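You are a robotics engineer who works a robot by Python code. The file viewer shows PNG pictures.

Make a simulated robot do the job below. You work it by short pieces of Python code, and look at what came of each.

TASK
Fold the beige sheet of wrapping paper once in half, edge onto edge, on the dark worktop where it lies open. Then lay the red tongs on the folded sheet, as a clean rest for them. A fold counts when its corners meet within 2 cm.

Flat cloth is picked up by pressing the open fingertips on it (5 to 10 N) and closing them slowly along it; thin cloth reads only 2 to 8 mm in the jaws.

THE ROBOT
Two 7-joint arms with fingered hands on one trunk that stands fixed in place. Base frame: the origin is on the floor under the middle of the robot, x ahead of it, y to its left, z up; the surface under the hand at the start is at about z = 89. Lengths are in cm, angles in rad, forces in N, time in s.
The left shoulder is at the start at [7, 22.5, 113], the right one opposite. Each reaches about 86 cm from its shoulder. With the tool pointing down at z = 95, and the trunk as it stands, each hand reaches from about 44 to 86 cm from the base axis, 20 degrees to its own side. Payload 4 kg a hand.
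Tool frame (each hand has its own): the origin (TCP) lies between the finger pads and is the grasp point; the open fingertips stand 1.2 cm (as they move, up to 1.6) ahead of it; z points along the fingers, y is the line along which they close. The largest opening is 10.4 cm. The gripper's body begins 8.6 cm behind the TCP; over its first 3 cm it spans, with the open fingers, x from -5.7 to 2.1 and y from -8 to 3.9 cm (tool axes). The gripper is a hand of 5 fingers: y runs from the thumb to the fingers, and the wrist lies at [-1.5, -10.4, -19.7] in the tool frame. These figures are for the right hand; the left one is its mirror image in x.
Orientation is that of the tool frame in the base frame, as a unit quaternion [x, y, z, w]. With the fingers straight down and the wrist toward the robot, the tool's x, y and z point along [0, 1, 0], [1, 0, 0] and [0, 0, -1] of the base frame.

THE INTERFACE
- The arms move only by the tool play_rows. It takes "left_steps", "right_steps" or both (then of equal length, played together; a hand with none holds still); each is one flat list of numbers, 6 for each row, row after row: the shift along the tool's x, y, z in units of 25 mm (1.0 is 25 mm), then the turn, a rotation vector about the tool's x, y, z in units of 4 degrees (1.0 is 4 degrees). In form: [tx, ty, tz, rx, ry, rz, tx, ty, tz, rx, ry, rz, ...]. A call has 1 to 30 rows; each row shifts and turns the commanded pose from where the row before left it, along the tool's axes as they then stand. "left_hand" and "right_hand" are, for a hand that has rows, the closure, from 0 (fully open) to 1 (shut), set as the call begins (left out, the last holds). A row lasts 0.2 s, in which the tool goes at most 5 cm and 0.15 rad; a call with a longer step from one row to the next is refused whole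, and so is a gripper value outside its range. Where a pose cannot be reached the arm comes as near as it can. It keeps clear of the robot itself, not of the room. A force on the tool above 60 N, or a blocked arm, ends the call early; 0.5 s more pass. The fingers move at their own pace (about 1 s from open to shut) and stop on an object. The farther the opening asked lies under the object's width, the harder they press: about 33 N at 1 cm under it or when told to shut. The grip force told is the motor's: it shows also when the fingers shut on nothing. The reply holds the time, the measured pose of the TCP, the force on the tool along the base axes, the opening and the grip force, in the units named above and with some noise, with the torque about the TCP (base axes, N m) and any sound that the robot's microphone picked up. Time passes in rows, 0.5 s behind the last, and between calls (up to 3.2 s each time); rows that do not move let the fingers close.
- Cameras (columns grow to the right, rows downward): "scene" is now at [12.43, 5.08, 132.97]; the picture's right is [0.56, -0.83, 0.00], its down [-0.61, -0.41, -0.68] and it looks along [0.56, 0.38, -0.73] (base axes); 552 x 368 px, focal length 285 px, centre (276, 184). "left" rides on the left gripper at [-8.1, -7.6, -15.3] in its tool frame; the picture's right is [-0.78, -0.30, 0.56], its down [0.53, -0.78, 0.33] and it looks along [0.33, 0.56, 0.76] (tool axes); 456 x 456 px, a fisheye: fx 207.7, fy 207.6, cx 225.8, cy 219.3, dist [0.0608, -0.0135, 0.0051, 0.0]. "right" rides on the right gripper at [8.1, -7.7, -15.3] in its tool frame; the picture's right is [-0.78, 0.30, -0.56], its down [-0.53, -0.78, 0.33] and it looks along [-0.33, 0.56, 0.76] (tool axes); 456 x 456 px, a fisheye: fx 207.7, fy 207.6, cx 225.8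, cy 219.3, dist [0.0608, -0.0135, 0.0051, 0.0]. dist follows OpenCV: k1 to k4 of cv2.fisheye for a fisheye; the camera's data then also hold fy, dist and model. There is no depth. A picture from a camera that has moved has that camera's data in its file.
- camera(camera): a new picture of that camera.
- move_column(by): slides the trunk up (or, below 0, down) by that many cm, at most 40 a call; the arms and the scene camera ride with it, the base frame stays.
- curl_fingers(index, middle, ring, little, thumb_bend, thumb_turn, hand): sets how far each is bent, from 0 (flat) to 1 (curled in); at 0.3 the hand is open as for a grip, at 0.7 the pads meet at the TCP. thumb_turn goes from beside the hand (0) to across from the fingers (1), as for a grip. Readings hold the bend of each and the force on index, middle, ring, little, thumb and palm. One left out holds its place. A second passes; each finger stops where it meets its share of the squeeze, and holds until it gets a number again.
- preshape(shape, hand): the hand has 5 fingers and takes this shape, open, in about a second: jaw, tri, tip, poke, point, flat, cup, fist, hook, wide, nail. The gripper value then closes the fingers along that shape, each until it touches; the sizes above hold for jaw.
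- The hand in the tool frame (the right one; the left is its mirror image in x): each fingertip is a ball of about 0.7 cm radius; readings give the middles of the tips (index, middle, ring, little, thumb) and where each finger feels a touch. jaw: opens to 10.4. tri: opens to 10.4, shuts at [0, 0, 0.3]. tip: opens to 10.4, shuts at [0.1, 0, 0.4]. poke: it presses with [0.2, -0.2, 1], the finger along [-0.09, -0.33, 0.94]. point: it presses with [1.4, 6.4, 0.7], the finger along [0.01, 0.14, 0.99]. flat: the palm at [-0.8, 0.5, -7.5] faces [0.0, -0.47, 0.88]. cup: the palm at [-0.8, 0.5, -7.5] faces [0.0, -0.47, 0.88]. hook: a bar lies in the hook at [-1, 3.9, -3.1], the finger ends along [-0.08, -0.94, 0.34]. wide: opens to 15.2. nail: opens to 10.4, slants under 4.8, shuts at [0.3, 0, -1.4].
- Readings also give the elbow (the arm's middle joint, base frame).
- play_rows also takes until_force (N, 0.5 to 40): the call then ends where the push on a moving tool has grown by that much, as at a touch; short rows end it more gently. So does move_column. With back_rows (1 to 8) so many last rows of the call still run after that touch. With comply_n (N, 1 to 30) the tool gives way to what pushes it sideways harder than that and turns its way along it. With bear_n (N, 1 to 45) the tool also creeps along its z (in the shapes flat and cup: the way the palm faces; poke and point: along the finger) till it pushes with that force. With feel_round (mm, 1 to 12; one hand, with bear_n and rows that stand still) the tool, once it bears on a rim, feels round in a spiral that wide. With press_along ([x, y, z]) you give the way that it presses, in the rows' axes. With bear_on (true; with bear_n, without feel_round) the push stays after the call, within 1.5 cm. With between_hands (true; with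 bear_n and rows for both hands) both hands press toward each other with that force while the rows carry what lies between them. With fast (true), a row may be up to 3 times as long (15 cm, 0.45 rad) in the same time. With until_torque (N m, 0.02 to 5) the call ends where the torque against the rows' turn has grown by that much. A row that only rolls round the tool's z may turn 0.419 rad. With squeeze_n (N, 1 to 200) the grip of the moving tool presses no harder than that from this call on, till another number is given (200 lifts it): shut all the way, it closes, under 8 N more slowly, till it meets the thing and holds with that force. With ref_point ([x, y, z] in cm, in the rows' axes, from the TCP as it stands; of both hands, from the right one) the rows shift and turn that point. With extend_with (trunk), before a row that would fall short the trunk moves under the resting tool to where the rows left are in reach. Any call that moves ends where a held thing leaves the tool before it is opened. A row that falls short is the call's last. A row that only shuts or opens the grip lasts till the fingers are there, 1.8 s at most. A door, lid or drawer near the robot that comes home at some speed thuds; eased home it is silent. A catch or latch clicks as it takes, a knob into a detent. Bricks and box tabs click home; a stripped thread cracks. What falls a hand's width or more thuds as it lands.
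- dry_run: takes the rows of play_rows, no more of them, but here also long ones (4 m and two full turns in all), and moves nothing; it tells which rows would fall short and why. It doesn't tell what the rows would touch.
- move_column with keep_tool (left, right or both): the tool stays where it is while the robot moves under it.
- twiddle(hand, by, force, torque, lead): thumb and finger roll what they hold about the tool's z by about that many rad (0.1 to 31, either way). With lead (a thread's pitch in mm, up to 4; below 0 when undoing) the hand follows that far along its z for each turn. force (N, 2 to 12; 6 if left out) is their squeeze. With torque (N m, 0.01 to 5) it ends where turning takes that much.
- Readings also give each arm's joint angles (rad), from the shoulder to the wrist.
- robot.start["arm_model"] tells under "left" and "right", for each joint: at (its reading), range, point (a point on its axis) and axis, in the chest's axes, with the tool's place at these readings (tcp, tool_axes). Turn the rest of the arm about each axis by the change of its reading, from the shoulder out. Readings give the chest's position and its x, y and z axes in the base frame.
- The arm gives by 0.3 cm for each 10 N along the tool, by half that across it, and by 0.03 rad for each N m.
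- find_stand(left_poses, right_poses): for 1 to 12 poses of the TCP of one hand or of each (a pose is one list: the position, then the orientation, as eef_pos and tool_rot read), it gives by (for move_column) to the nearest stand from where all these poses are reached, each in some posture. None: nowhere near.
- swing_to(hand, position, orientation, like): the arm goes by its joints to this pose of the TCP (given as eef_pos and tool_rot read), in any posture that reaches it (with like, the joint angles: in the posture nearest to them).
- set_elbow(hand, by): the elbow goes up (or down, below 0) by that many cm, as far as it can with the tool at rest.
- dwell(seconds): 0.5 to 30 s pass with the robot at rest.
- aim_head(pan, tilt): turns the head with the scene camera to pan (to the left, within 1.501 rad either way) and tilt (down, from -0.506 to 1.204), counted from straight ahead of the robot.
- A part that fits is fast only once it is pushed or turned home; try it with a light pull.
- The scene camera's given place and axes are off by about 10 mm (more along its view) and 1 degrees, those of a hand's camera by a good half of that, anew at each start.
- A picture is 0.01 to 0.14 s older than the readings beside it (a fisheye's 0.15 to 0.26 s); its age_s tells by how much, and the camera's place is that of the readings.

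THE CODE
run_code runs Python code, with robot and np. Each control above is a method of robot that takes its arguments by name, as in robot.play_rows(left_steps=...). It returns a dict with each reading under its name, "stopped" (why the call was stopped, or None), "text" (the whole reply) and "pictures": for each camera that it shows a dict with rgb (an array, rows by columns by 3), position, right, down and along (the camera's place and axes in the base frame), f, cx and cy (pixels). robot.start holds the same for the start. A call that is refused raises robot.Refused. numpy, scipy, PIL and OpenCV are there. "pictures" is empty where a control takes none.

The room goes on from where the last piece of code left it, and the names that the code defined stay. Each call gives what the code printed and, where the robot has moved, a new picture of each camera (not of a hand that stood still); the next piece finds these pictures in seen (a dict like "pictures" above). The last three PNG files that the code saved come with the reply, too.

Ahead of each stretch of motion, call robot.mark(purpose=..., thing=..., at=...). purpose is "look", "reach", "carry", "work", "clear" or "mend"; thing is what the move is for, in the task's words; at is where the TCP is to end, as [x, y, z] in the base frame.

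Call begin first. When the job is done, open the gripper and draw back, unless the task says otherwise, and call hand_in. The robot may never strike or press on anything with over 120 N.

Request:
begin()

```text
The code runs in /workdir/runs/start0.
t: 0.0
left_eef_pos: [39.23, 45.82, 109.79]
left_tool_rot: [0.708, 0.707, 0.0, 0.0]
left_contact_force: [0.0, 0.2, 0.7]
left_moment: [-0.03, 0.02, 0.04]
left_grip_width: 10.37
left_grasp_force: 0.1
left_shape: jaw
left_bend: [0.3, 0.3, 0.3, 0.3, 0.3, 0.97]
left_finger forces: [0.0, 0.0, 0.0, 0.1, 0.0, 0.1]
left_fingertips: [[-0.64, 5.86, 0.28], [1.08, 5.91, 0.4], [2.77, 5.97, 0.02], [4.35, 5.73, -1.93], [0.02, -5.95, 0.12]]
left_joint angles: [-0.276, 1.398, 1.004, 2.04, 1.511, -1.684, 0.323]
left_elbow: [6.99, 55.27, 108.74]
right_eef_pos: [37.25, 2.0, 117.59]
right_tool_rot: [0.706, 0.708, 0.0, 0.0]
right_contact_force: [-0.1, -0.8, 0.5]
right_moment: [0.01, 0.05, -0.03]
right_grip_width: 10.36
right_grasp_force: 0.0
right_shape: jaw
right_bend: [0.3, 0.3, 0.3, 0.3, 0.3, 0.97]
right_finger forces: [0.1, 0.0, 0.1, 0.1, 0.1, 0.0]
right_fingertips: [[0.61, 5.83, 0.28], [-1.05, 5.91, 0.44], [-2.81, 5.91, -0.05], [-4.29, 5.82, -1.97], [-0.03, -5.9, 0.21]]
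right_joint angles: [2.159, 0.265, -1.269, 1.965, -1.511, 1.855, -1.443]
right_elbow: [33.82, -29.33, 131.56]
trunk travel left (down, up): [-62.5, 31.5]
chest position: [0.1, -0.02, 112.99]
chest axes: [[1.0, 0.0004, -0.0001], [-0.0004, 1.0, -0.0002], [0.0001, 0.0002, 1.0]]
head pan, tilt: [0.599, 0.826]
at 0 s; pictures: scene, right, left
```

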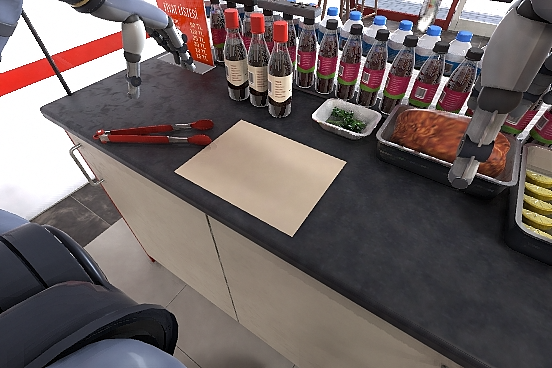

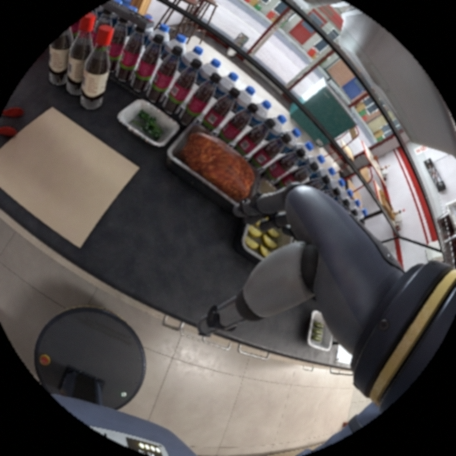

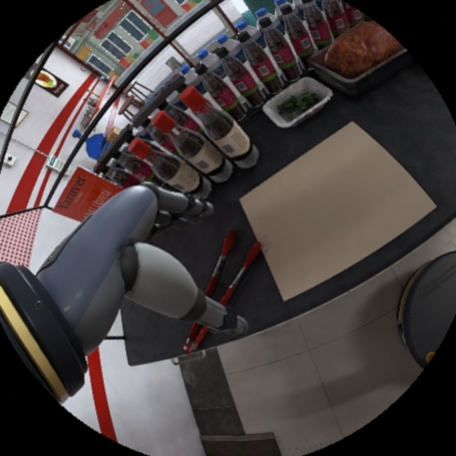

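```python
from PIL import Image
import cv2
print(robot.start.keys())
P=robot.start['pictures']
for k,v in P.items():
    print(k,{a:b for a,b in v.items() if a!='rgb'})
    im=Image.fromarray(v['rgb']); im.resize((im.width*3,im.height*3),Image.LANCZOS).save(f'{k}0.png')
print(robot.start['arm_model'])
print(robot.start['text'])
```

```text
dict_keys(['stopped', 'text', 't', 'left_eef_pos', 'left_tool_rot', 'left_contact_force', 'left_moment', 'left_grip_width', 'left_grasp_force', 'left_shape', 'left_bend', 'left_finger forces', 'left_fingertips', 'left_joint angles', 'left_elbow', 'right_eef_pos', 'right_tool_rot', 'right_contact_force', 'right_moment', 'right_grip_width', 'right_grasp_force', 'right_shape', 'right_bend', 'right_finger forces', 'right_fingertips', 'right_joint angles', 'right_elbow', 'trunk travel left (down, up)', 'chest position', 'chest axes', 'head pan, tilt', 'pictures', 'arm_model'])
scene {'position': array([ 12.43,   5.08, 132.97]), 'right': array([ 5.632e-01, -8.263e-01,  1.000e-04]), 'down': array([-0.607 , -0.4138, -0.6785]), 'along': array([ 0.5607,  0.3821, -0.7346]), 'f': 284.6, 'cx': 276.0, 'cy': 184.0, 'age_s': 0.027}
right {'position': array([ 29.67,  10.25, 133.04]), 'right': array([ 0.2976, -0.776 ,  0.5561]), 'down': array([-0.7756, -0.5361, -0.3331]), 'along': array([ 0.5567, -0.3322, -0.7615]), 'f': 207.7, 'cx': 225.8, 'cy': 219.3, 'fy': 207.6, 'dist': array([ 0.0608, -0.0135,  0.0051,  0.    ]), 'model': 'fisheye', 'age_s': 0.231}
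left {'position': array([ 31.59,  37.73, 125.17]), 'right': array([-0.2959, -0.7763, -0.5567]), 'down': array([-0.7765,  0.5348, -0.3331]), 'along': array([ 0.5562,  0.3337, -0.761 ]), 'f': 207.7, 'cx': 225.8, 'cy': 219.3, 'fy': 207.6, 'dist': array([ 0.0608, -0.0135,  0.0051,  0.    ]), 'model': 'fisheye', 'age_s': 0.209}
{'left': {'at': [-0.27524, 1.39731, 1.00322, 2.04029, 1.51093, -1.68442, 0.32323], 'range': [[-1.15192, 2.96706], [-0.40143, 2.56563], [-2.56563, 2.56563], [0.03491, 2.51327], [-2.86234, 2.86234], [-2.00713, 2.00713], [-3.00197, 3.00197]], 'point': [[6.98, 15.48, 0.01], [6.98, 22.48, 0.01], [6.52, 32.23, -1.63], [6.92, 55.27, -4.16], [14.3, 54.03, 2.66], [28.71, 47.37, 16.53], [32.02, 47.37, 12.14]], 'axis': [[0.0, -1.0, -0.0002], [0.9624, 0.0001, -0.2717], [0.0469, -0.985, 0.1659], [0.6676, -0.0926, -0.7387], [-0.6839, 0.3159, -0.6577], [-0.2538, -0.9481, -0.1916], [-0.6021, -0.0002, 0.7985]], 'slides': [False, False, False, False, False, False, False], 'tcp': [39.16, 45.87, -3.2], 'tool_axes': [[0.0002, 1.0, 0.0004], [1.0, -0.0002, 0.0003], [0.0003, 0.0004, -1.0]]}, 'right': {'at': [2.1595, 0.26599, -1.2692, 1.96507, -1.51076, 1.85511, -1.44286], 'range': [[-1.15192, 2.96706], [-0.40143, 2.56563], [-2.56563, 2.56563], [0.03491, 2.51327], [-2.86234, 2.86234], [-2.00713, 2.00713], [-3.00197, 3.00197]], 'point': [[6.98, -15.52, 0.0], [6.98, -22.52, 0.0], [14.93, -25.13, 5.31], [33.55, -29.36, 18.46], [32.41, -19.7, 21.24], [26.76, 0.36, 24.43], [30.07, 0.37, 20.04]], 'axis': [[0.0, -1.0, -0.0002], [0.5555, 0.0002, -0.8315], [0.8023, -0.263, 0.5359], [-0.5953, -0.2867, 0.7506], [-0.2678, 0.9516, 0.151], [-0.7919, -0.1281, -0.597], [0.6019, 0.0014, -0.7986]], 'slides': [False, False, False, False, False, False, False], 'tcp': [37.2, 1.89, 4.71], 'tool_axes':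 [[-0.0012, 1.0, 0.0008], [1.0, 0.0012, 0.0], [0.0, 0.0008, -1.0]]}}
t: 0.0
left_eef_pos: [39.23, 45.82, 109.79]
left_tool_rot: [0.708, 0.707, 0.0, 0.0]
left_contact_force: [0.0, 0.2, 0.7]
left_moment: [-0.03, 0.02, 0.04]
left_grip_width: 10.37
left_grasp_force: 0.1
left_shape: jaw
left_bend: [0.3, 0.3, 0.3, 0.3, 0.3, 0.97]
left_finger forces: [0.0, 0.0, 0.0, 0.1, 0.0, 0.1]
left_fingertips: [[-0.64, 5.86, 0.28], [1.08, 5.91, 0.4], [2.77, 5.97, 0.02], [4.35, 5.73, -1.93], [0.02, -5.95, 0.12]]
left_joint angles: [-0.276, 1.398, 1.004, 2.04, 1.511, -1.684, 0.323]
left_elbow: [6.99, 55.27, 108.74]
right_eef_pos: [37.25, 2.0, 117.59]
right_tool_rot: [0.706, 0.708, 0.0, 0.0]
right_contact_force: [-0.1, -0.8, 0.5]
right_moment: [0.01, 0.05, -0.03]
right_grip_width: 10.36
right_grasp_force: 0.0
right_shape: jaw
right_bend: [0.3, 0.3, 0.3, 0.3, 0.3, 0.97]
right_finger forces: [0.1, 0.0, 0.1, 0.1, 0.1, 0.0]
right_fingertips: [[0.61, 5.83, 0.28], [-1.05, 5.91, 0.44], [-2.81, 5.91, -0.05], [-4.29, 5.82, -1.97], [-0.03, -5.9, 0.21]]
right_joint angles: [2.159, 0.265, -1.269, 1.965, -1.511, 1.855, -1.443]
right_elbow: [33.82, -29.33, 131.56]
trunk travel left (down, up): [-62.5, 31.5]
chest position: [0.1, -0.02, 112.99]
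chest axes: [[1.0, 0.0004, -0.0001], [-0.0004, 1.0, -0.0002], [0.0001, 0.0002, 1.0]]
head pan, tilt: [0.599, 0.826]
at 0 s; pictures: scene0.png, right0.png, left0.png
```

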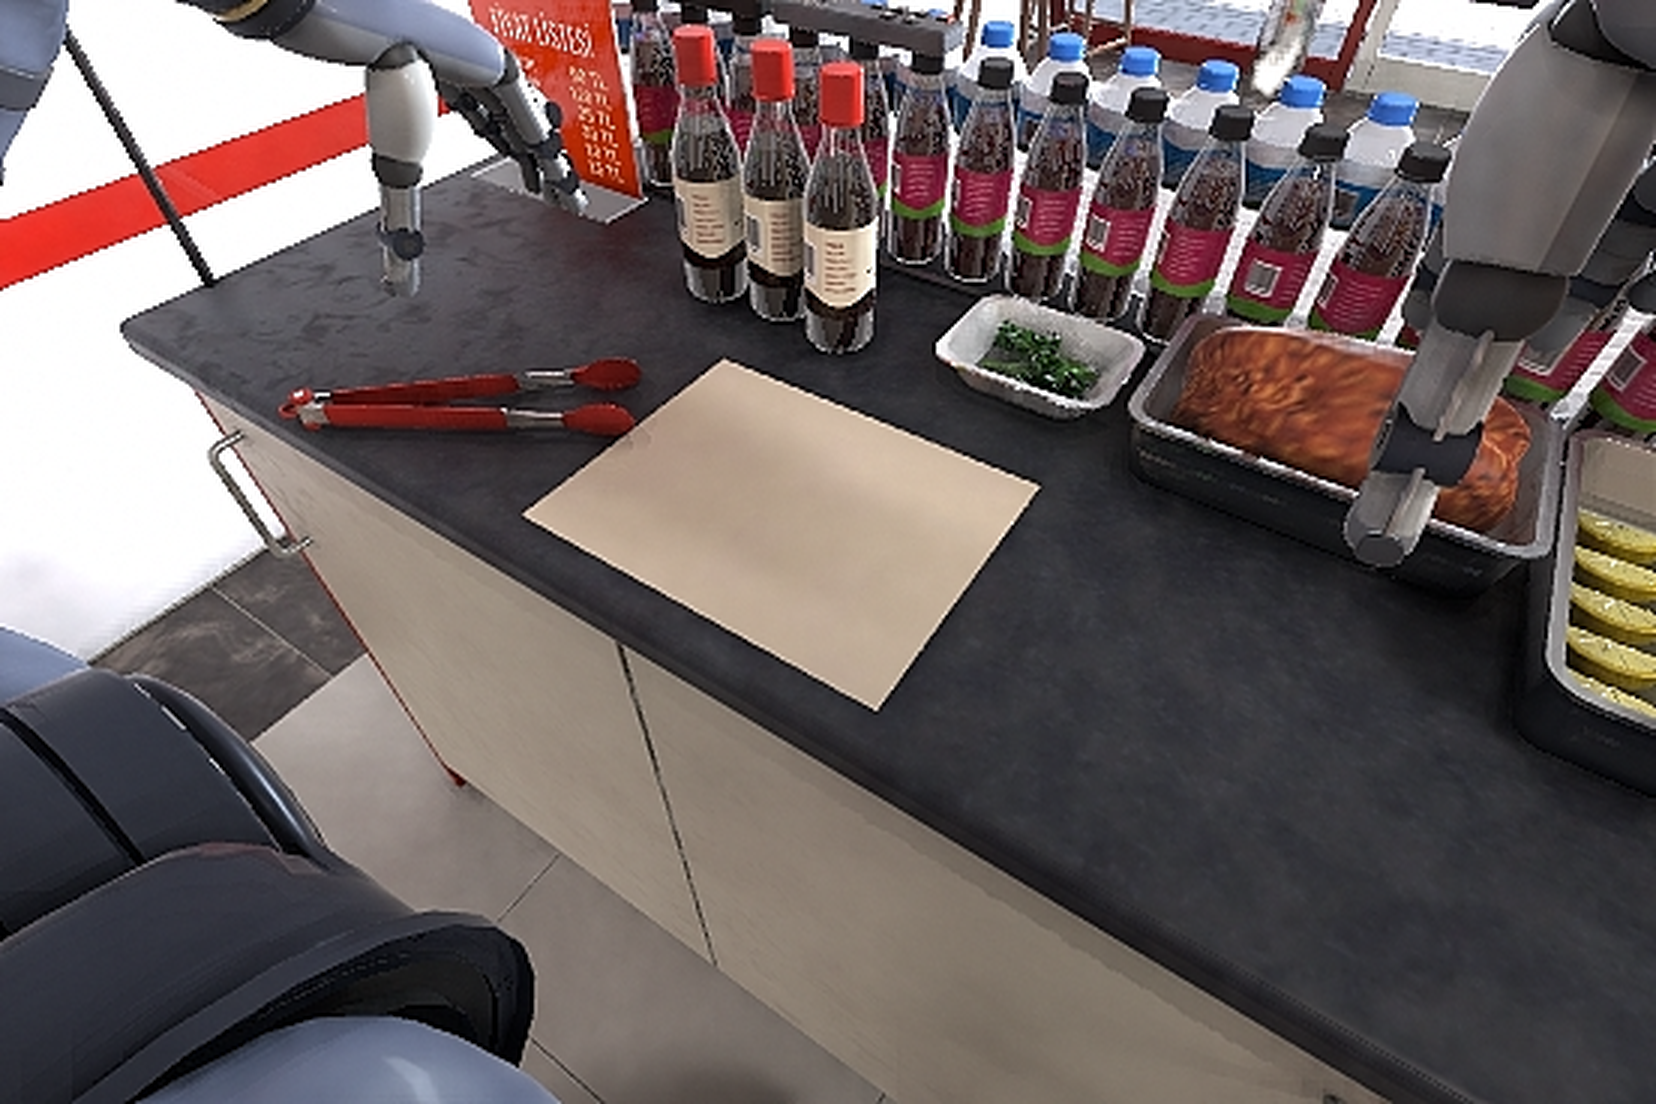

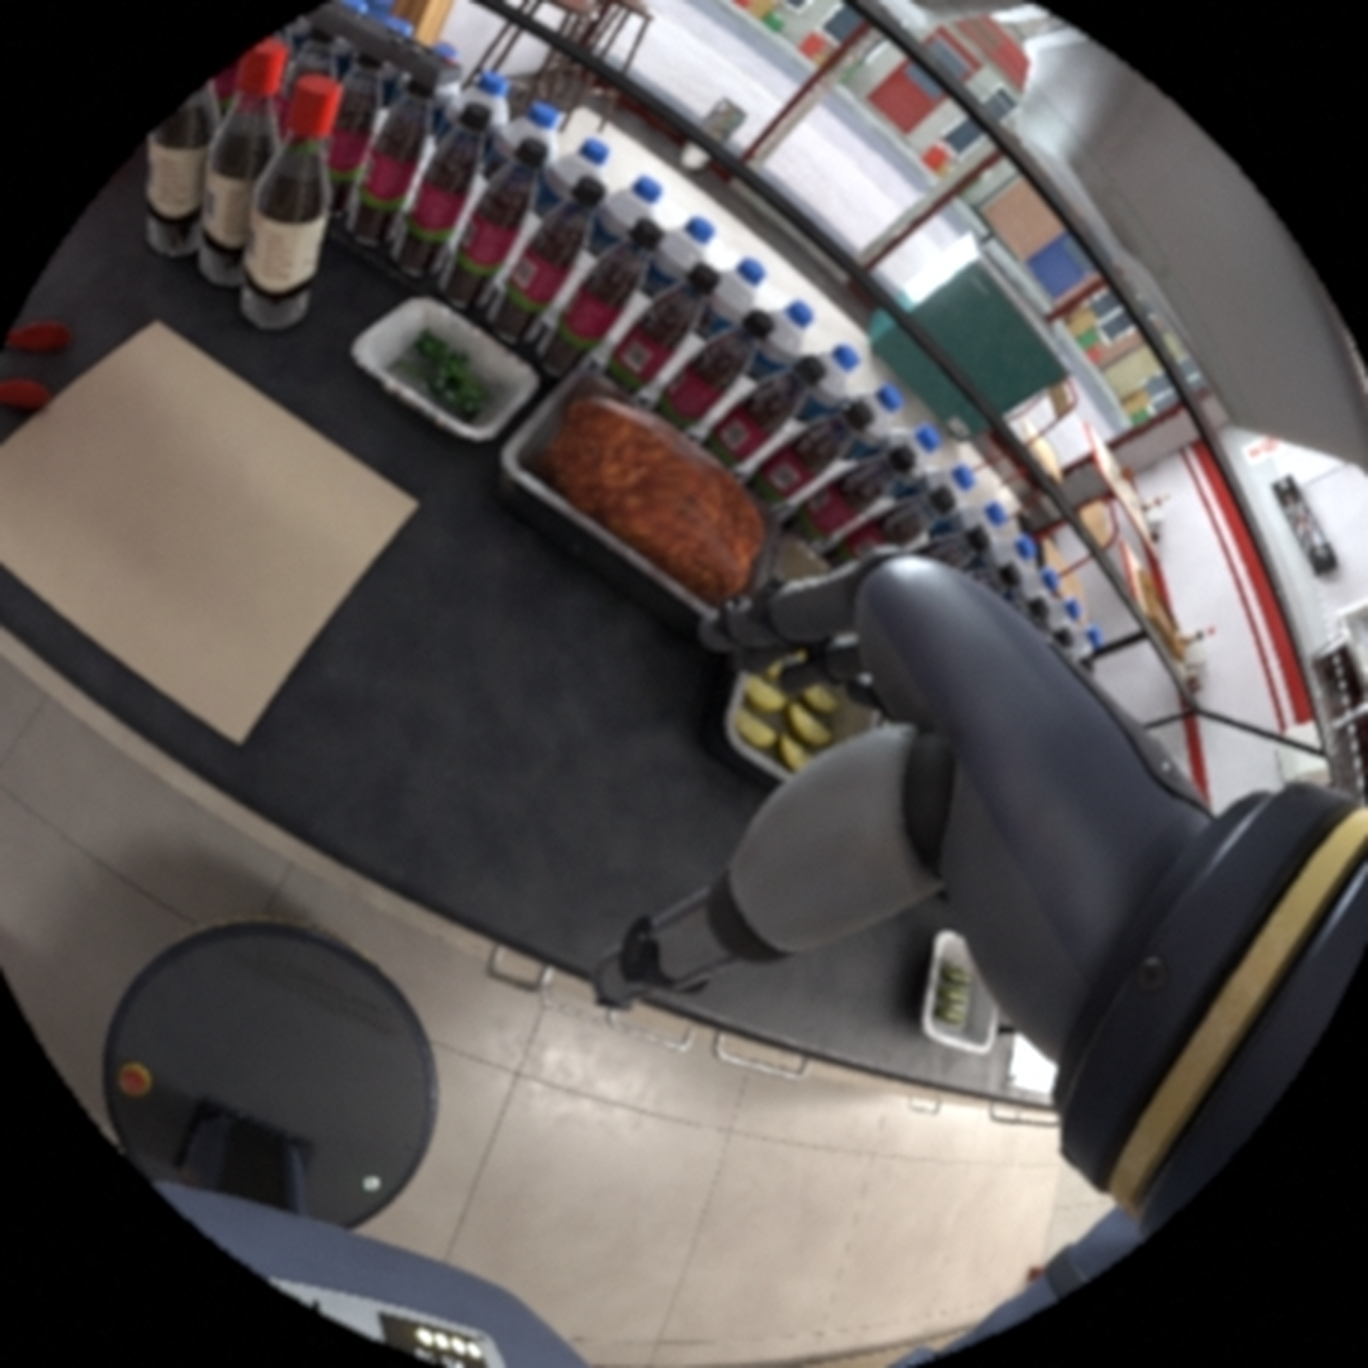

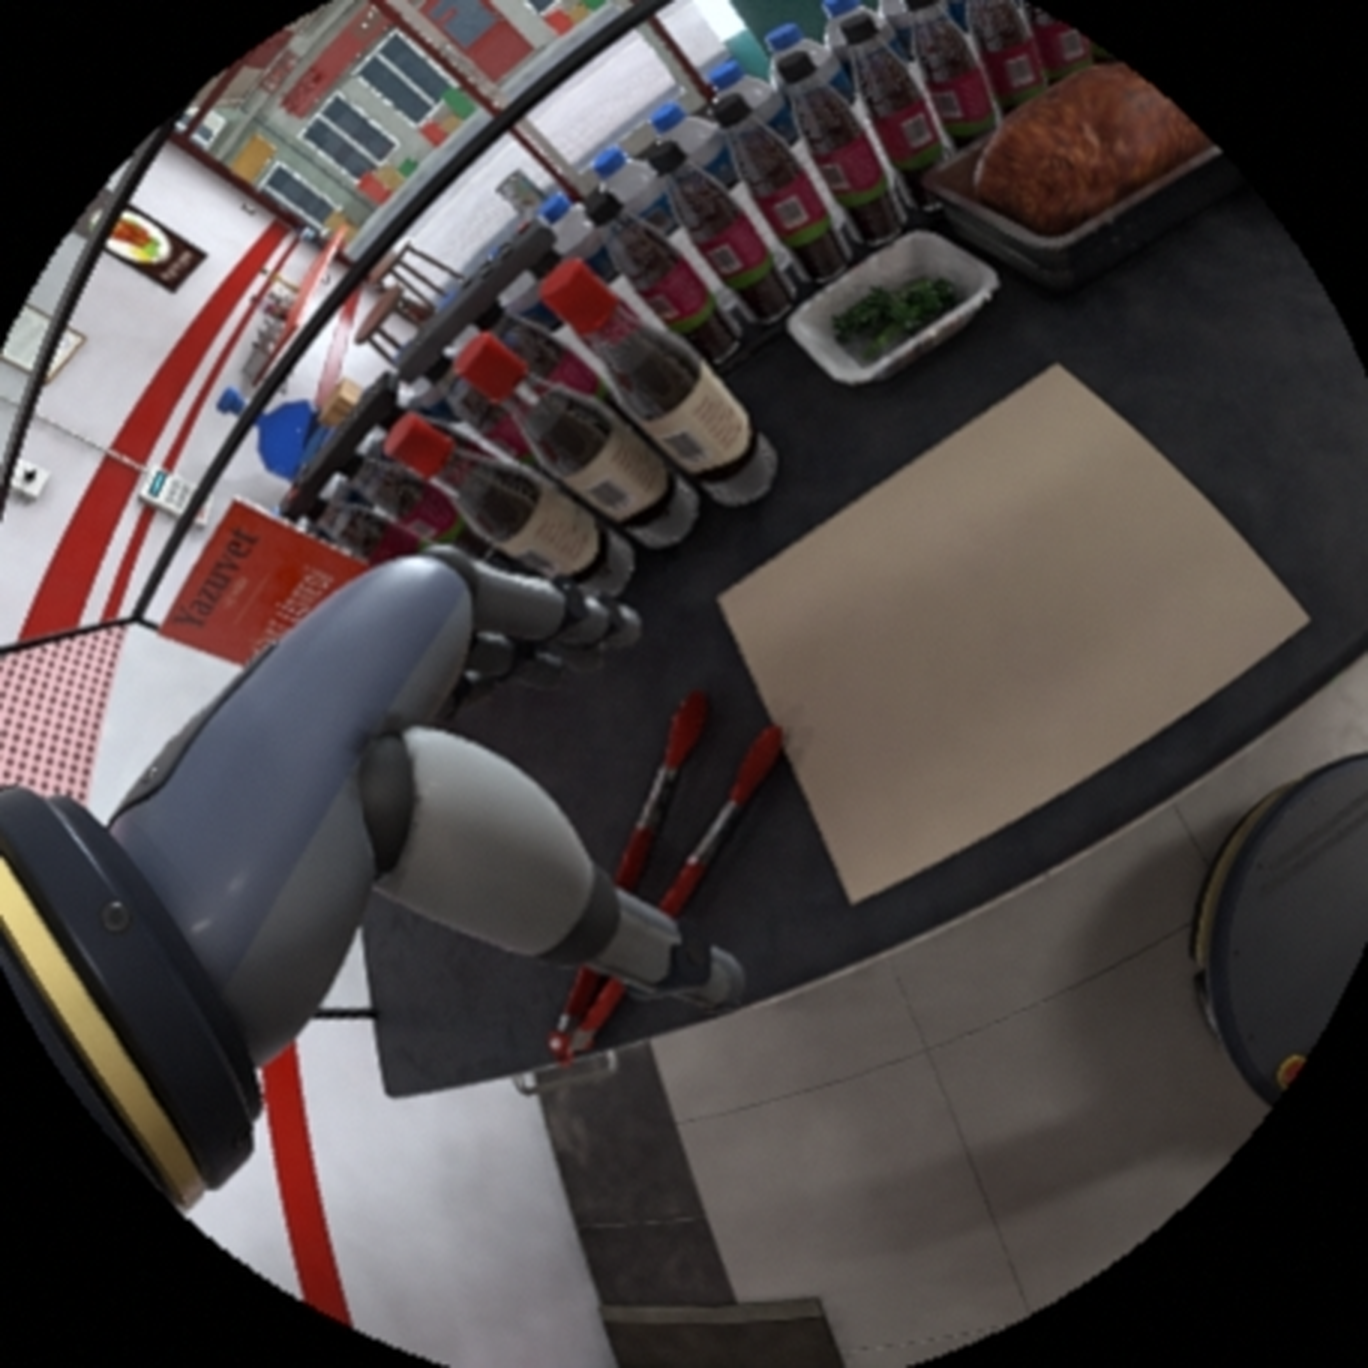

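```python
from scipy.spatial.transform import Rotation as R
from scipy.optimize import least_squares
np.set_printoptions(precision=2,suppress=True,linewidth=160)
def ray(c,u,v):
    if c.get('model')=='fisheye':
        x=(u-c['cx'])/c['f']; y=(v-c['cy'])/c['fy']
        rd=np.hypot(x,y); k=c['dist']; th=rd
        for _ in range(20):
            f=th*(1+k[0]*th**2+k[1]*th**4+k[2]*th**6+k[3]*th**8)-rd
            df=1+3*k[0]*th**2+5*k[1]*th**4+7*k[2]*th**6+9*k[3]*th**8
            th-=f/df
        d=np.array([x/rd*np.sin(th),y/rd*np.sin(th),np.cos(th)])
    else:
        d=np.array([(u-c['cx'])/c['f'],(v-c['cy'])/c['f'],1.]); d/=np.linalg.norm(d)
    return d[0]*c['right']+d[1]*c['down']+d[2]*c['along']
def proj(c,p):
    p=np.asarray(p,float); q=p-c['position']
    x=q@c['right']; y=q@c['down']; z=q@c['along']
    if c.get('model')=='fisheye':
        r=np.hypot(x,y)+1e-9; th=np.arctan2(r,z); k=c['dist']
        rd=th*(1+k[0]*th**2+k[1]*th**4+k[2]*th**6+k[3]*th**8)
        return np.stack([c['cx']+c['f']*rd*x/r,c['cy']+c['fy']*rd*y/r],-1)
    return np.stack([c['cx']+c['f']*x/z,c['cy']+c['f']*y/z],-1)
def onz(c,u,v,z):
    d=ray(c,u,v); return c['position']+d*(z-c['position'][2])/d[2]
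def tri(obs):
    A=np.zeros((3,3)); b=np.zeros(3)
    for c,u,v in obs:
        d=ray(c,u,v); M=np.eye(3)-np.outer(d,d); A+=M; b+=M@c['position']
    p=np.linalg.solve(A,b)
    return p,[np.round(proj(c,p)-[u,v],1) for c,u,v in obs]
def s3(u,v): return ((u+0.5)/3-0.5,(v+0.5)/3-0.5)
obs={'FL':{'scene':(724,359),'right':(157,320),'left':(718,598)},
'FR':{'scene':(1040,487),'right':(419,505),'left':(1058,363)},
'NR':{'scene':(877,711),'right':(241,744),'left':(1310,621)},
'NL':{'scene':(523,515),'left':(853,904)},
'tipN':{'scene':(636,421),'right':(52,395),'left':(777,727)},
'tipF':{'scene':(642,372),'right':(71,335),'left':(699,691)},
'ring':{'scene':(281,411),'left':(563,1062)}}
for k,o in obs.items():
    print(k,tri([(P[c],*s3(*uv)) for c,uv in o.items()]))
    for c,uv in o.items(): print('   ',c,onz(P[c],*s3(*uv),89))
def top(c,z,x0=20,x1=80,y0=-10,y1=80,s=12):
    xs=np.arange(x1,x0,-1/s); ys=np.arange(y1,y0,-1/s)
    X,Y=np.meshgrid(xs,ys,indexing='ij')
    uv=proj(c,np.stack([X,Y,np.full_like(X,z)],-1)).astype(np.float32)
    im=cv2.remap(c['rgb'],uv[...,0],uv[...,1],cv2.INTER_CUBIC)
    im=np.ascontiguousarray(im)
    for x in range(int(np.ceil(x0/5))*5,int(x1)+1,5):
        r=int((x1-x)*s); cv2.line(im,(0,r),(10,r),(0,255,0),1); cv2.putText(im,str(x),(12,r+4),0,0.4,(0,255,0),1)
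        for y in range(int(np.ceil(y0/5))*5,int(y1)+1,5):
            cv2.circle(im,(int((y1-y)*s),r),1,(0,255,255),-1)
    for y in range(int(np.ceil(y0/5))*5,int(y1)+1,5):
        cc=int((y1-y)*s); cv2.line(im,(cc,0),(cc,10),(0,255,0),1); cv2.putText(im,str(y),(cc-8,22),0,0.4,(0,255,0),1)
    return im
for k in P: Image.fromarray(top(P[k],89)).save(f'top_{k}.png')
```

```text
FL (array([60.48, 48.72, 88.71]), [array([1.3, 0.4]), array([-0.6, -1.4]), array([0.8, 1.1])])
    scene [60.11 48.85 89.  ]
    right [60.02 47.91 89.  ]
    left [60.64 48.7  89.  ]
FR (array([59.69, 18.03, 89.67]), [array([1.3, 1. ]), array([-0.7, -2.1]), array([1.1, 0.7])])
    scene [60.57 18.61 89.  ]
    right [59.75 17.66 89.  ]
    left [60.54 17.7  89.  ]
NR (array([36.29, 18.04, 89.48]), [array([-0.6,  2.1]), array([-0.7, -1.4]), array([ 0.4, -1.7])])
    scene [36.97 18.32 89.  ]
    right [36.2  17.84 89.  ]
    left [36.17 18.03 89.  ]
NL (array([36.47, 48.74, 88.89]), [array([-0.6,  0.1]), array([ 0.1, -0.7])])
    scene [36.52 48.56 89.  ]
    left [36.36 48.78 89.  ]
tipN (array([48.55, 48.42, 89.52]), [array([0.3, 1. ]), array([-0.4, -1.4]), array([ 0.6, -0.1])])
    scene [49.24 49.27 89.  ]
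    right [48.55 48.42 89.  ]
    left [48.85 48.69 89.  ]
tipF (array([53.94, 52.61, 89.5 ]), [array([0.6, 0.7]), array([-0.1, -1.8]), array([1. , 0.9])])
    scene [54.56 53.52 89.  ]
    right [53.83 52.53 89.  ]
    left [54.58 52.97 89.  ]
ring (array([33.31, 73.37, 89.72]), [array([-0.1, -0.1]), array([ 0.1, -0.1])])
    scene [33.66 74.47 89.  ]
    left [33.33 74.12 89.  ]
at 0 s; pictures: top_scene.png, top_right.png, top_left.png
```

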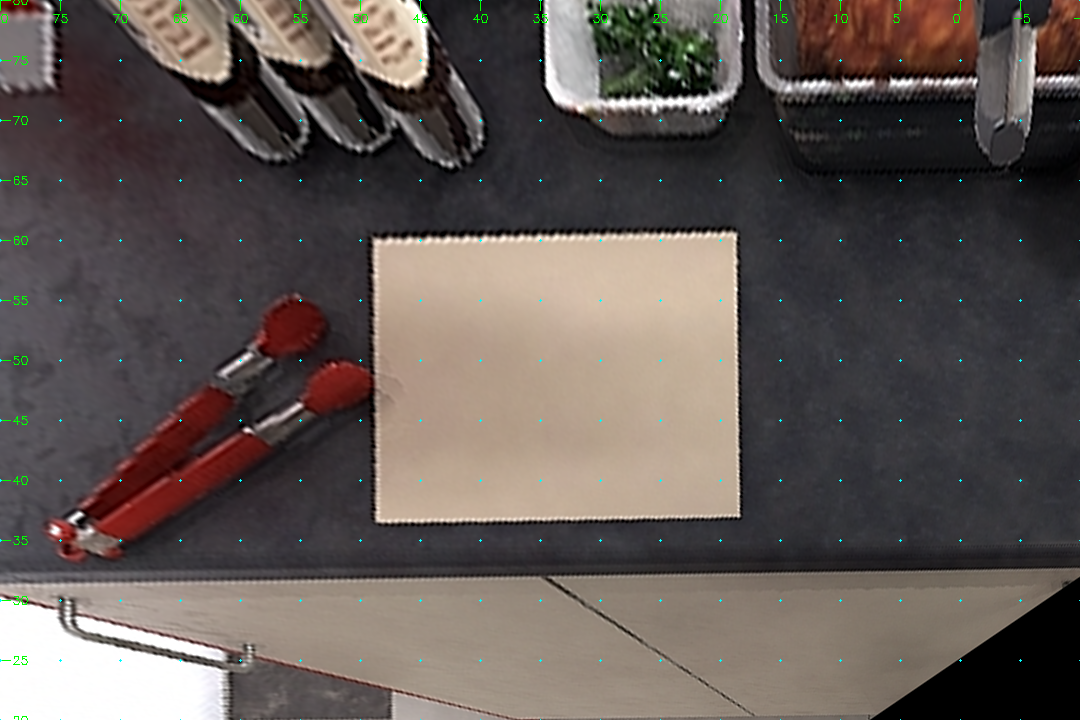

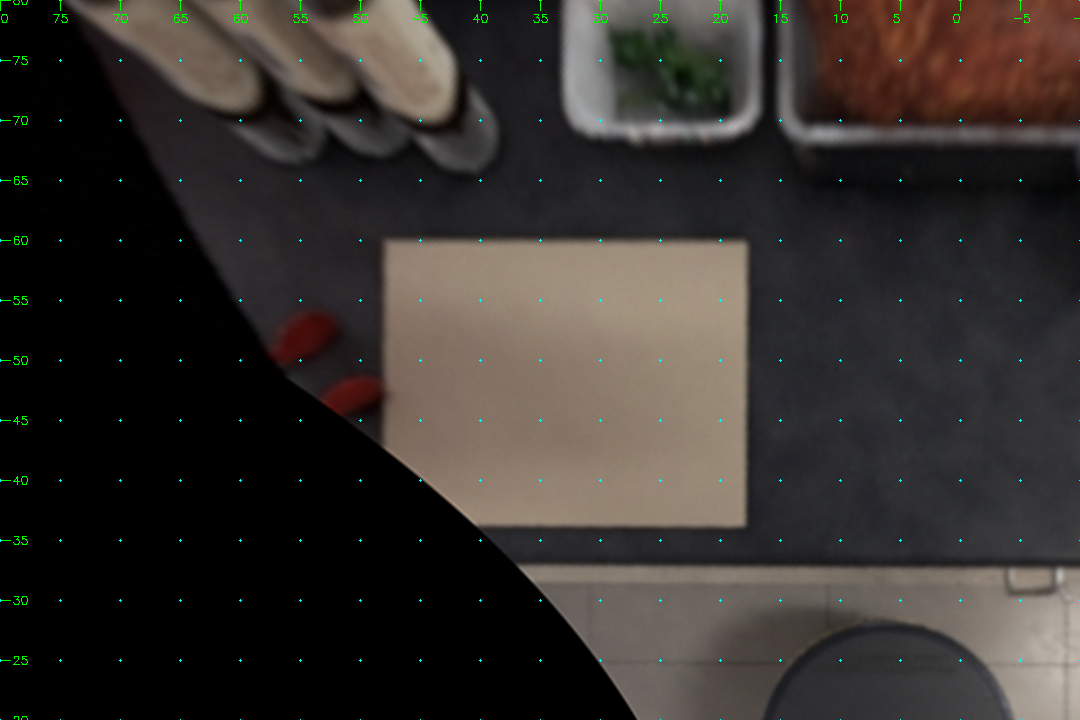

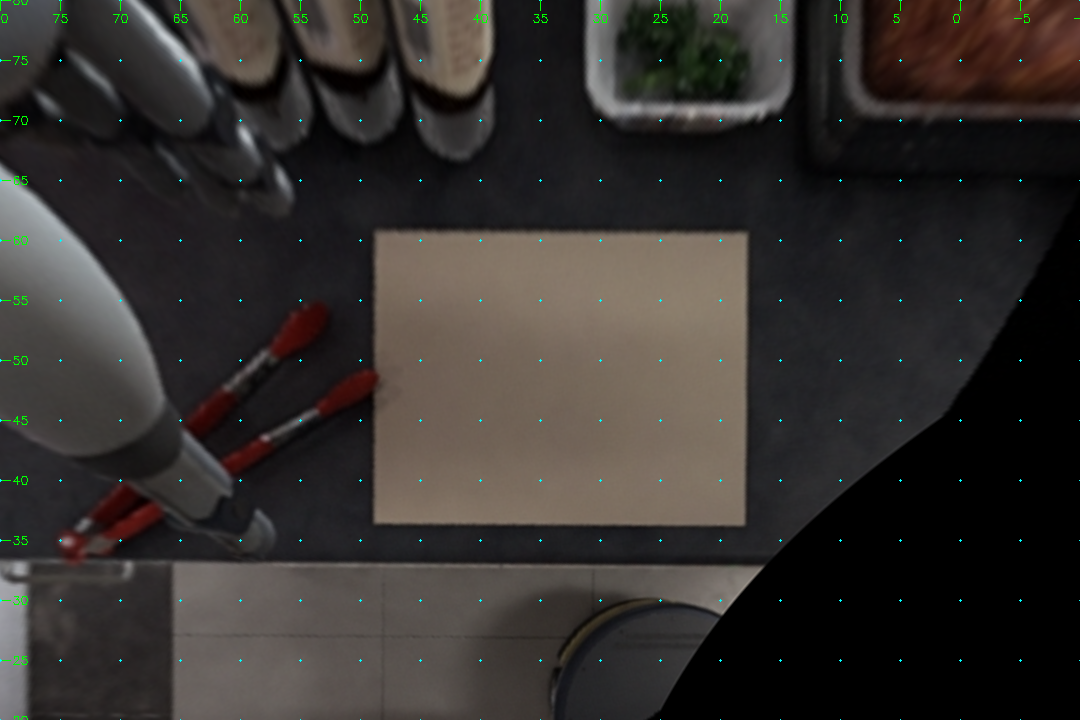

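```python
def shot(name,n=6):
    cs=[robot.camera(camera=name)['pictures'][name] for _ in range(n)]
    c=dict(cs[-1]); c['rgbf']=np.mean([k['rgb'].astype(np.float32) for k in cs],0); c['rgb']=np.clip(c['rgbf']+0.5,0,255).astype(np.uint8)
    for a in ['position','right','down','along']: c[a]=np.mean([k[a] for k in cs],0)
    return c
def crop(c,u0,v0,u1,v1,s,fn,g=1.0):
    a=c['rgb'][v0:v1,u0:u1].astype(np.float32)/255
    a=(255*a**g).astype(np.uint8)
    Image.fromarray(a).resize(((u1-u0)*s,(v1-v0)*s),Image.BICUBIC).save(fn)
A={k:shot(k,4) for k in ['scene','left','right']}
crop(A['scene'],80,95,260,185,8,'a.png',0.7)
crop(A['left'],165,200,305,370,7,'b.png',0.7)
Qd=[0.7071,0.7071,0,0]
def rot_tilt(t,yaw=0):
    # fingers down, then tilted so that they point forward by t (deg), yaw about base z
    return R.from_euler('z',yaw,degrees=True)*R.from_euler('y',-t,degrees=True)*R.from_quat(Qd)
for t,x,z in [(0,48.3,90.3),(25,56,102),(30,46,92),(30,40,92),(45,48,92)]:
    q=list(rot_tilt(t).as_quat())
    r=robot.find_stand(left_poses=[[x,42.8,z]+q],right_poses=[[x,20.8,z]+q])
    print(t,x,z,r['text'])
```

```text
0 48.3 90.3 by: 0.0
25 56 102 by: 0.0
30 46 92 by: -20.0
30 40 92 by: None
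45 48 92 by: None
at 0 s; pictures: scene, a.png, b.png
```

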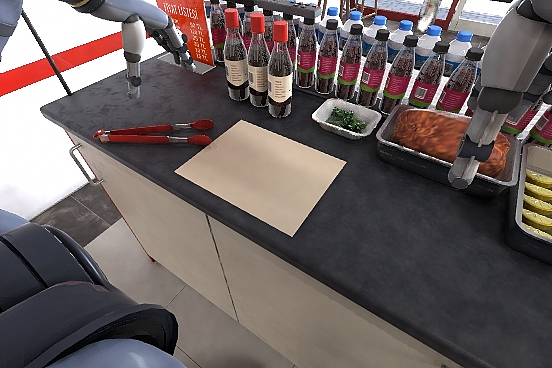

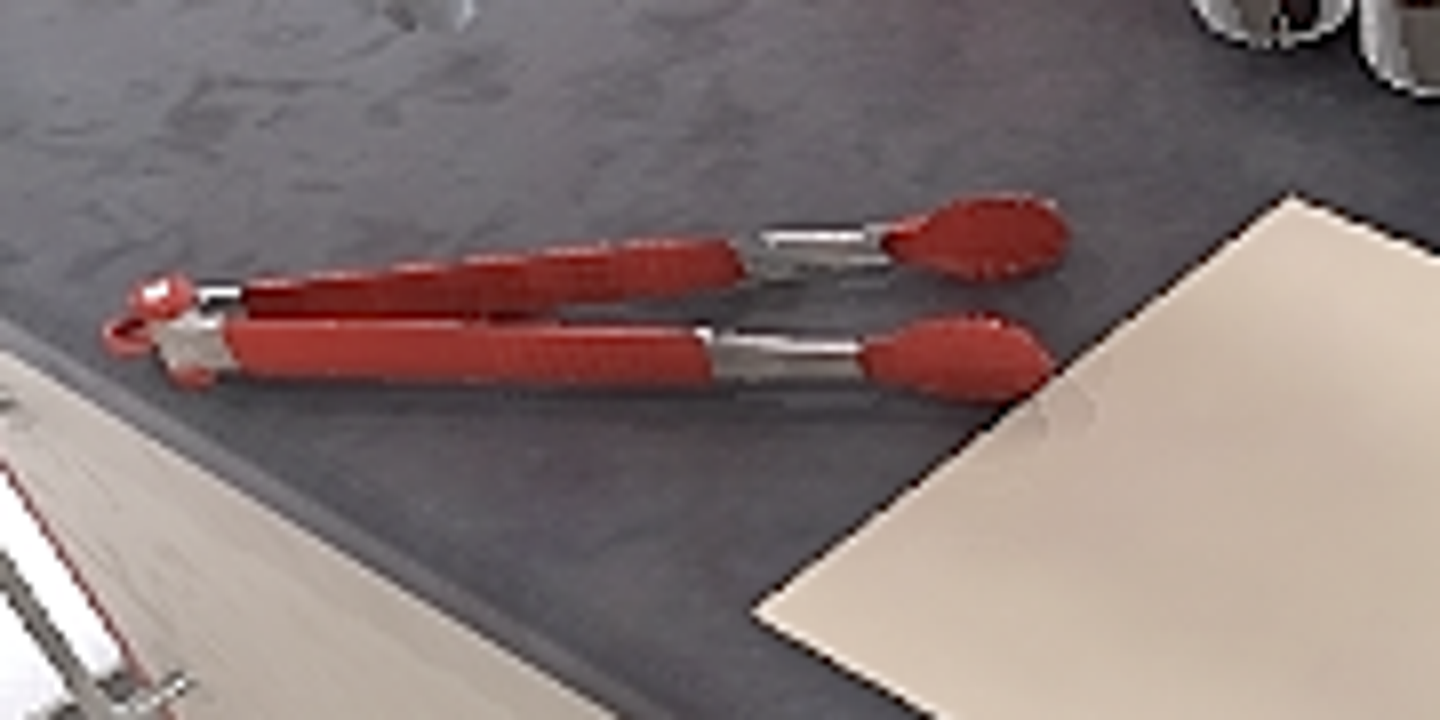

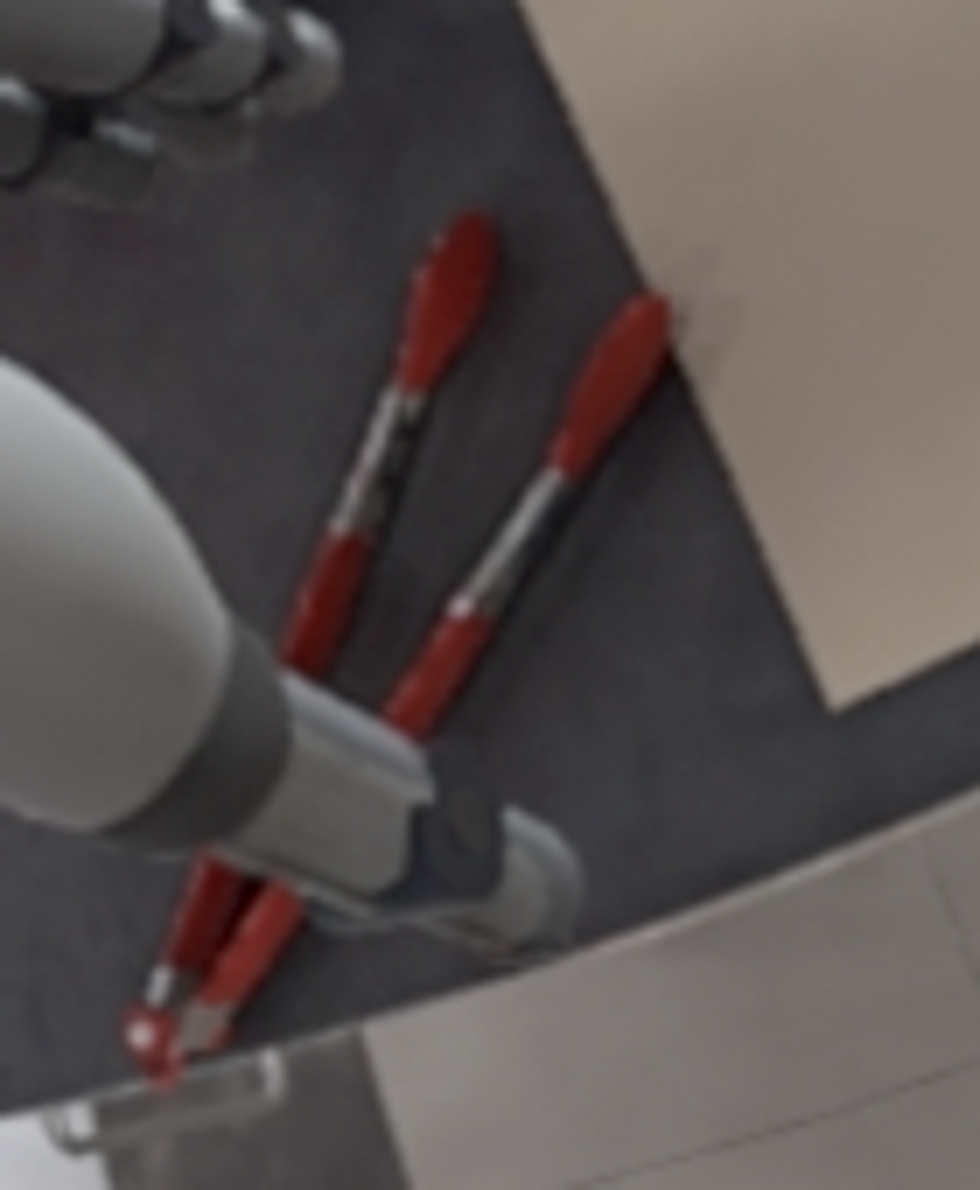

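```python
from scipy.spatial.transform import Slerp
from scipy.interpolate import CubicSpline, PchipInterpolator
last=robot.start
def pose(r,h): return np.array(r[h+'_eef_pos'],float),R.from_quat(r[h+'_tool_rot'])
cmd={'left':(np.array([39.23,45.82,109.79]),rot_tilt(0)),'right':(np.array([37.25,2.0,117.59]),rot_tilt(0))}
def rows_from(p0,r0,poses):
    out=[]
    for p,r in poses:
        out+=list(r0.inv().apply(np.asarray(p)-p0)/2.5)+list((r0.inv()*r).as_rotvec()/np.radians(4))
        p0,r0=np.asarray(p,float),r
    return [float(x) for x in out]
def path(start,wps,n,ease=True):
    ps=np.array([start[0]]+[w[0] for w in wps],float); rs=[start[1]]+[w[1] for w in wps]
    rv=np.array([(r*rs[0].inv()).as_rotvec() for r in rs])
    d=np.array([np.linalg.norm(ps[i+1]-ps[i])+10*(rs[i+1]*rs[i].inv()).magnitude()+1e-6 for i in range(len(wps))])
    s=np.r_[0,np.cumsum(d)]/d.sum()
    fp=PchipInterpolator(s,ps); fr=PchipInterpolator(s,rv)
    t=np.arange(1,n+1)/n
    if ease: t=0.4*t+0.6*(3*t**2-2*t**3)
    return [(fp(x),R.from_rotvec(fr(x))*rs[0]) for x in t]
def dry(L=None,Rr=None):
    kw={}
    if L is not None: kw['left_steps']=rows_from(*cmd['left'],L)
    if Rr is not None: kw['right_steps']=rows_from(*cmd['right'],Rr)
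    r=robot.dry_run(**kw); return r['text']
def W(x,y,z,t=0,yaw=0): return (np.array([x,y,z],float),rot_tilt(t,yaw))
def seq(y): return [W(48.3,y,96),W(48.3,y,90.3),W(52,y-1,98,8),W(57,y-1,103,20),W(55,y-1,99,25),W(52,y-1,95,28),W(49,y-1,93,28),W(47,y-1,92,28),W(44,y-1,94,28)]
print(dry(seq(42.8),seq(20.8)))
print(dry(seq(42.8),None))
print(dry(None,seq(20.8)))
```

```text
every row is in reach
left fingertips at the last pose, as now bent (base frame): [[49.2, 41.3, 96.5], [49.3, 43.0, 96.4], [49.2, 44.7, 96.8], [48.1, 46.2, 98.3], [38.8, 41.9, 91.0]]
right fingertips at the last pose, as now bent (base frame): [[49.2, 20.3, 96.6], [49.3, 18.6, 96.5], [49.2, 16.9, 96.9], [48.1, 15.4, 98.5], [38.8, 19.7, 91.2]]
every row is in reach
left fingertips at the last pose, as now bent (base frame): [[49.2, 41.3, 96.5], [49.3, 43.0, 96.4], [49.2, 44.7, 96.8], [48.1, 46.2, 98.3], [38.8, 41.9, 91.0]]
every row is in reach
right fingertips at the last pose, as now bent (base frame): [[49.2, 20.3, 96.6], [49.3, 18.6, 96.5], [49.2, 16.9, 96.9], [48.1, 15.4, 98.5], [38.8, 19.7, 91.2]]
at 0 s; pictures: scene
```

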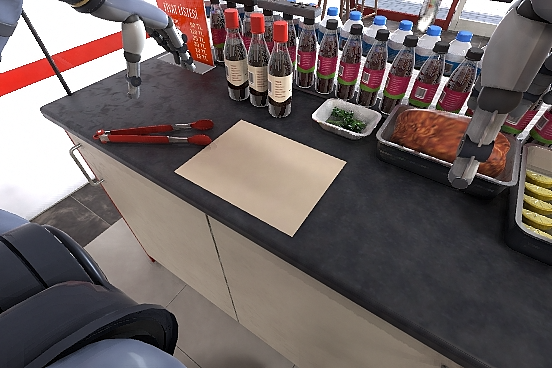

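```python
for yl,yr in [(42.5,22.5),(40,24),(38,28)]:
    print(yl,yr,dry([W(48.3,yl,96),W(48.3,yl,90.3)],[W(48.3,yr,96),W(48.3,yr,90.3)]).split('fingertips')[0])
from scipy.ndimage import map_coordinates, gaussian_filter1d
def edge_pt(c,p,nrm,z,half=1.6):
    # p: xy guess on the edge, nrm: xy unit pointing out of the sheet; returns xy of the bright->dark step
    t=np.linspace(-half,half,129); pts=np.c_[p[0]+t*nrm[0],p[1]+t*nrm[1],np.full_like(t,z)]
    uv=proj(c,pts); g=c['rgb'].astype(float).mean(2)
    if (uv<1).any() or (uv[:,0]>g.shape[1]-2).any() or (uv[:,1]>g.shape[0]-2).any(): return None
    v=map_coordinates(g,[uv[:,1],uv[:,0]],order=3)
    a,b=v[:20].mean(),v[-20:].mean()
    if a-b<30: return None
    i=np.argmax(v<(a+b)/2); f=(v[i-1]-(a+b)/2)/(v[i-1]-v[i])
    return (pts[i-1]+f*(pts[i]-pts[i-1]))[:2]
for z in [89.0,89.3]:
  for k,c in A.items():
    o=[]
    for nm,ps,n,ax in [('far',[(60.3,y) for y in (21,27,33,39,45)],(1,0),0),('near',[(36.3,y) for y in (21,27,33,39,45)],(-1,0),0),('L',[(x,48.5) for x in (39,43,53,57)],(0,1),1),('R',[(x,18) for x in (39,43,53,57)],(0,-1),1)]:
        e=[edge_pt(c,p,n,z) for p in ps]; o.append(nm+str(np.array([np.nan if q is None else q[ax] for q in e])))
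    print(z,k,*o)
```

```text
42.5 22.5 every row is in reach
left 
40 24 right hand would fall short: row 2 (row 2: the arm would meet the robot's body; short by 0.7 cm and 0.0 rad; no clear posture reaches the last pose from here; it does with the tool turned by [0.192, 0.192, 0.0] rad about the base axes; with extend_with the robot looks for a place from which the rows are in reach)
left 
38 28 right hand would fall short: row 1, 2 (row 1: the arm would meet the robot's body; short by 6.0 cm and 0.0 rad; no clear posture reaches the last pose from here; it does with the tool turned by [0.262, 0.0, 0.0] rad about the base axes; with extend_with the robot looks for a place from which the rows are in reach)
left 
89.0 scene far[60.75 60.53 60.5  60.36 60.2 ] near[36.86 36.76 36.72 36.59 36.48] L[48.73 48.76 48.93 48.99] R[18.38 18.46 18.56 18.62]
89.0 left far[60.62 60.63 60.67 60.69 60.8 ] near[36.24 36.26 36.32 36.36 36.36] L[48.87 48.84 48.81 48.79] R[17.93 17.86 17.79 17.79]
89.0 right far[59.93 59.93 59.94 59.98 59.99] near[36.16 36.15 36.21   nan   nan] L[  nan   nan 47.99 47.96] R[17.87 17.86 17.81 17.79]
89.3 scene far[60.37 60.17 60.13 59.99 59.92] near[36.71 36.61 36.54 36.42 36.31] L[48.43 48.45 48.6  48.57] R[18.29 18.38 18.48 18.52]
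89.3 left far[60.4  60.39 60.43 60.45 60.55] near[36.2  36.22 36.28 36.31 36.33] L[48.77 48.73 48.72 48.72] R[18.1  18.03 17.94 17.95]
89.3 right far[59.72 59.72 59.74 59.77 59.78] near[36.12 36.11 36.16   nan   nan] L[  nan   nan 47.74 47.73] R[17.81 17.81 17.76 17.73]
at 0 s; pictures: scene
```

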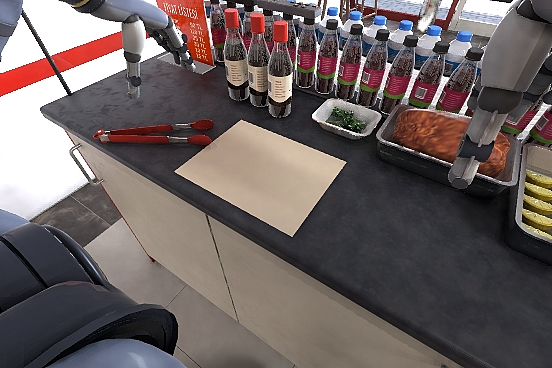

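```python
for yl,yr in [(60,24),(60,28),(36,20),(34,18),(30,18),(26,18)]:
    print(yl,yr,dry([W(48.3,yl,96),W(48.3,yl,90.3)],[W(48.3,yr,96),W(48.3,yr,90.3)]).split('fingertips')[0])
for x,t in [(48,30),(46,30),(44,25),(42,20),(40,15)]:
    s=lambda y:[W(48.3,y,96),W(48.3,y,90.3),W(52,y-1,98,8),W(56,y-1,103,15),W(54,y-1,98,t),W(x+3,y-1,94,t),W(x,y-1,92,t)]
    print(x,t,dry(s(42.5),s(20.8)).split('fingertips')[0])
```

```text
60 24 right hand would fall short: row 2 (row 2: the arm would meet the robot's body; short by 0.7 cm and 0.0 rad; no clear posture reaches the last pose from here; it does with the tool turned by [0.192, 0.192, 0.0] rad about the base axes; with extend_with the robot looks for a place from which the rows are in reach)
left 
60 28 right hand would fall short: row 1, 2 (row 1: the arm would meet the robot's body; short by 6.0 cm and 0.0 rad; no clear posture reaches the last pose from here; it does with the tool turned by [0.262, 0.0, 0.0] rad about the base axes; with extend_with the robot looks for a place from which the rows are in reach)
left 
36 20 every row is in reach
left 
34 18 every row is in reach
left 
30 18 every row is in reach
left 
26 18 every row is in reach
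left 
48 30 every row is in reach
left 
46 30 every row is in reach
left 
44 25 every row is in reach
left 
42 20 every row is in reach
left 
40 15 every row is in reach
left
at 0 s; pictures: scene
```

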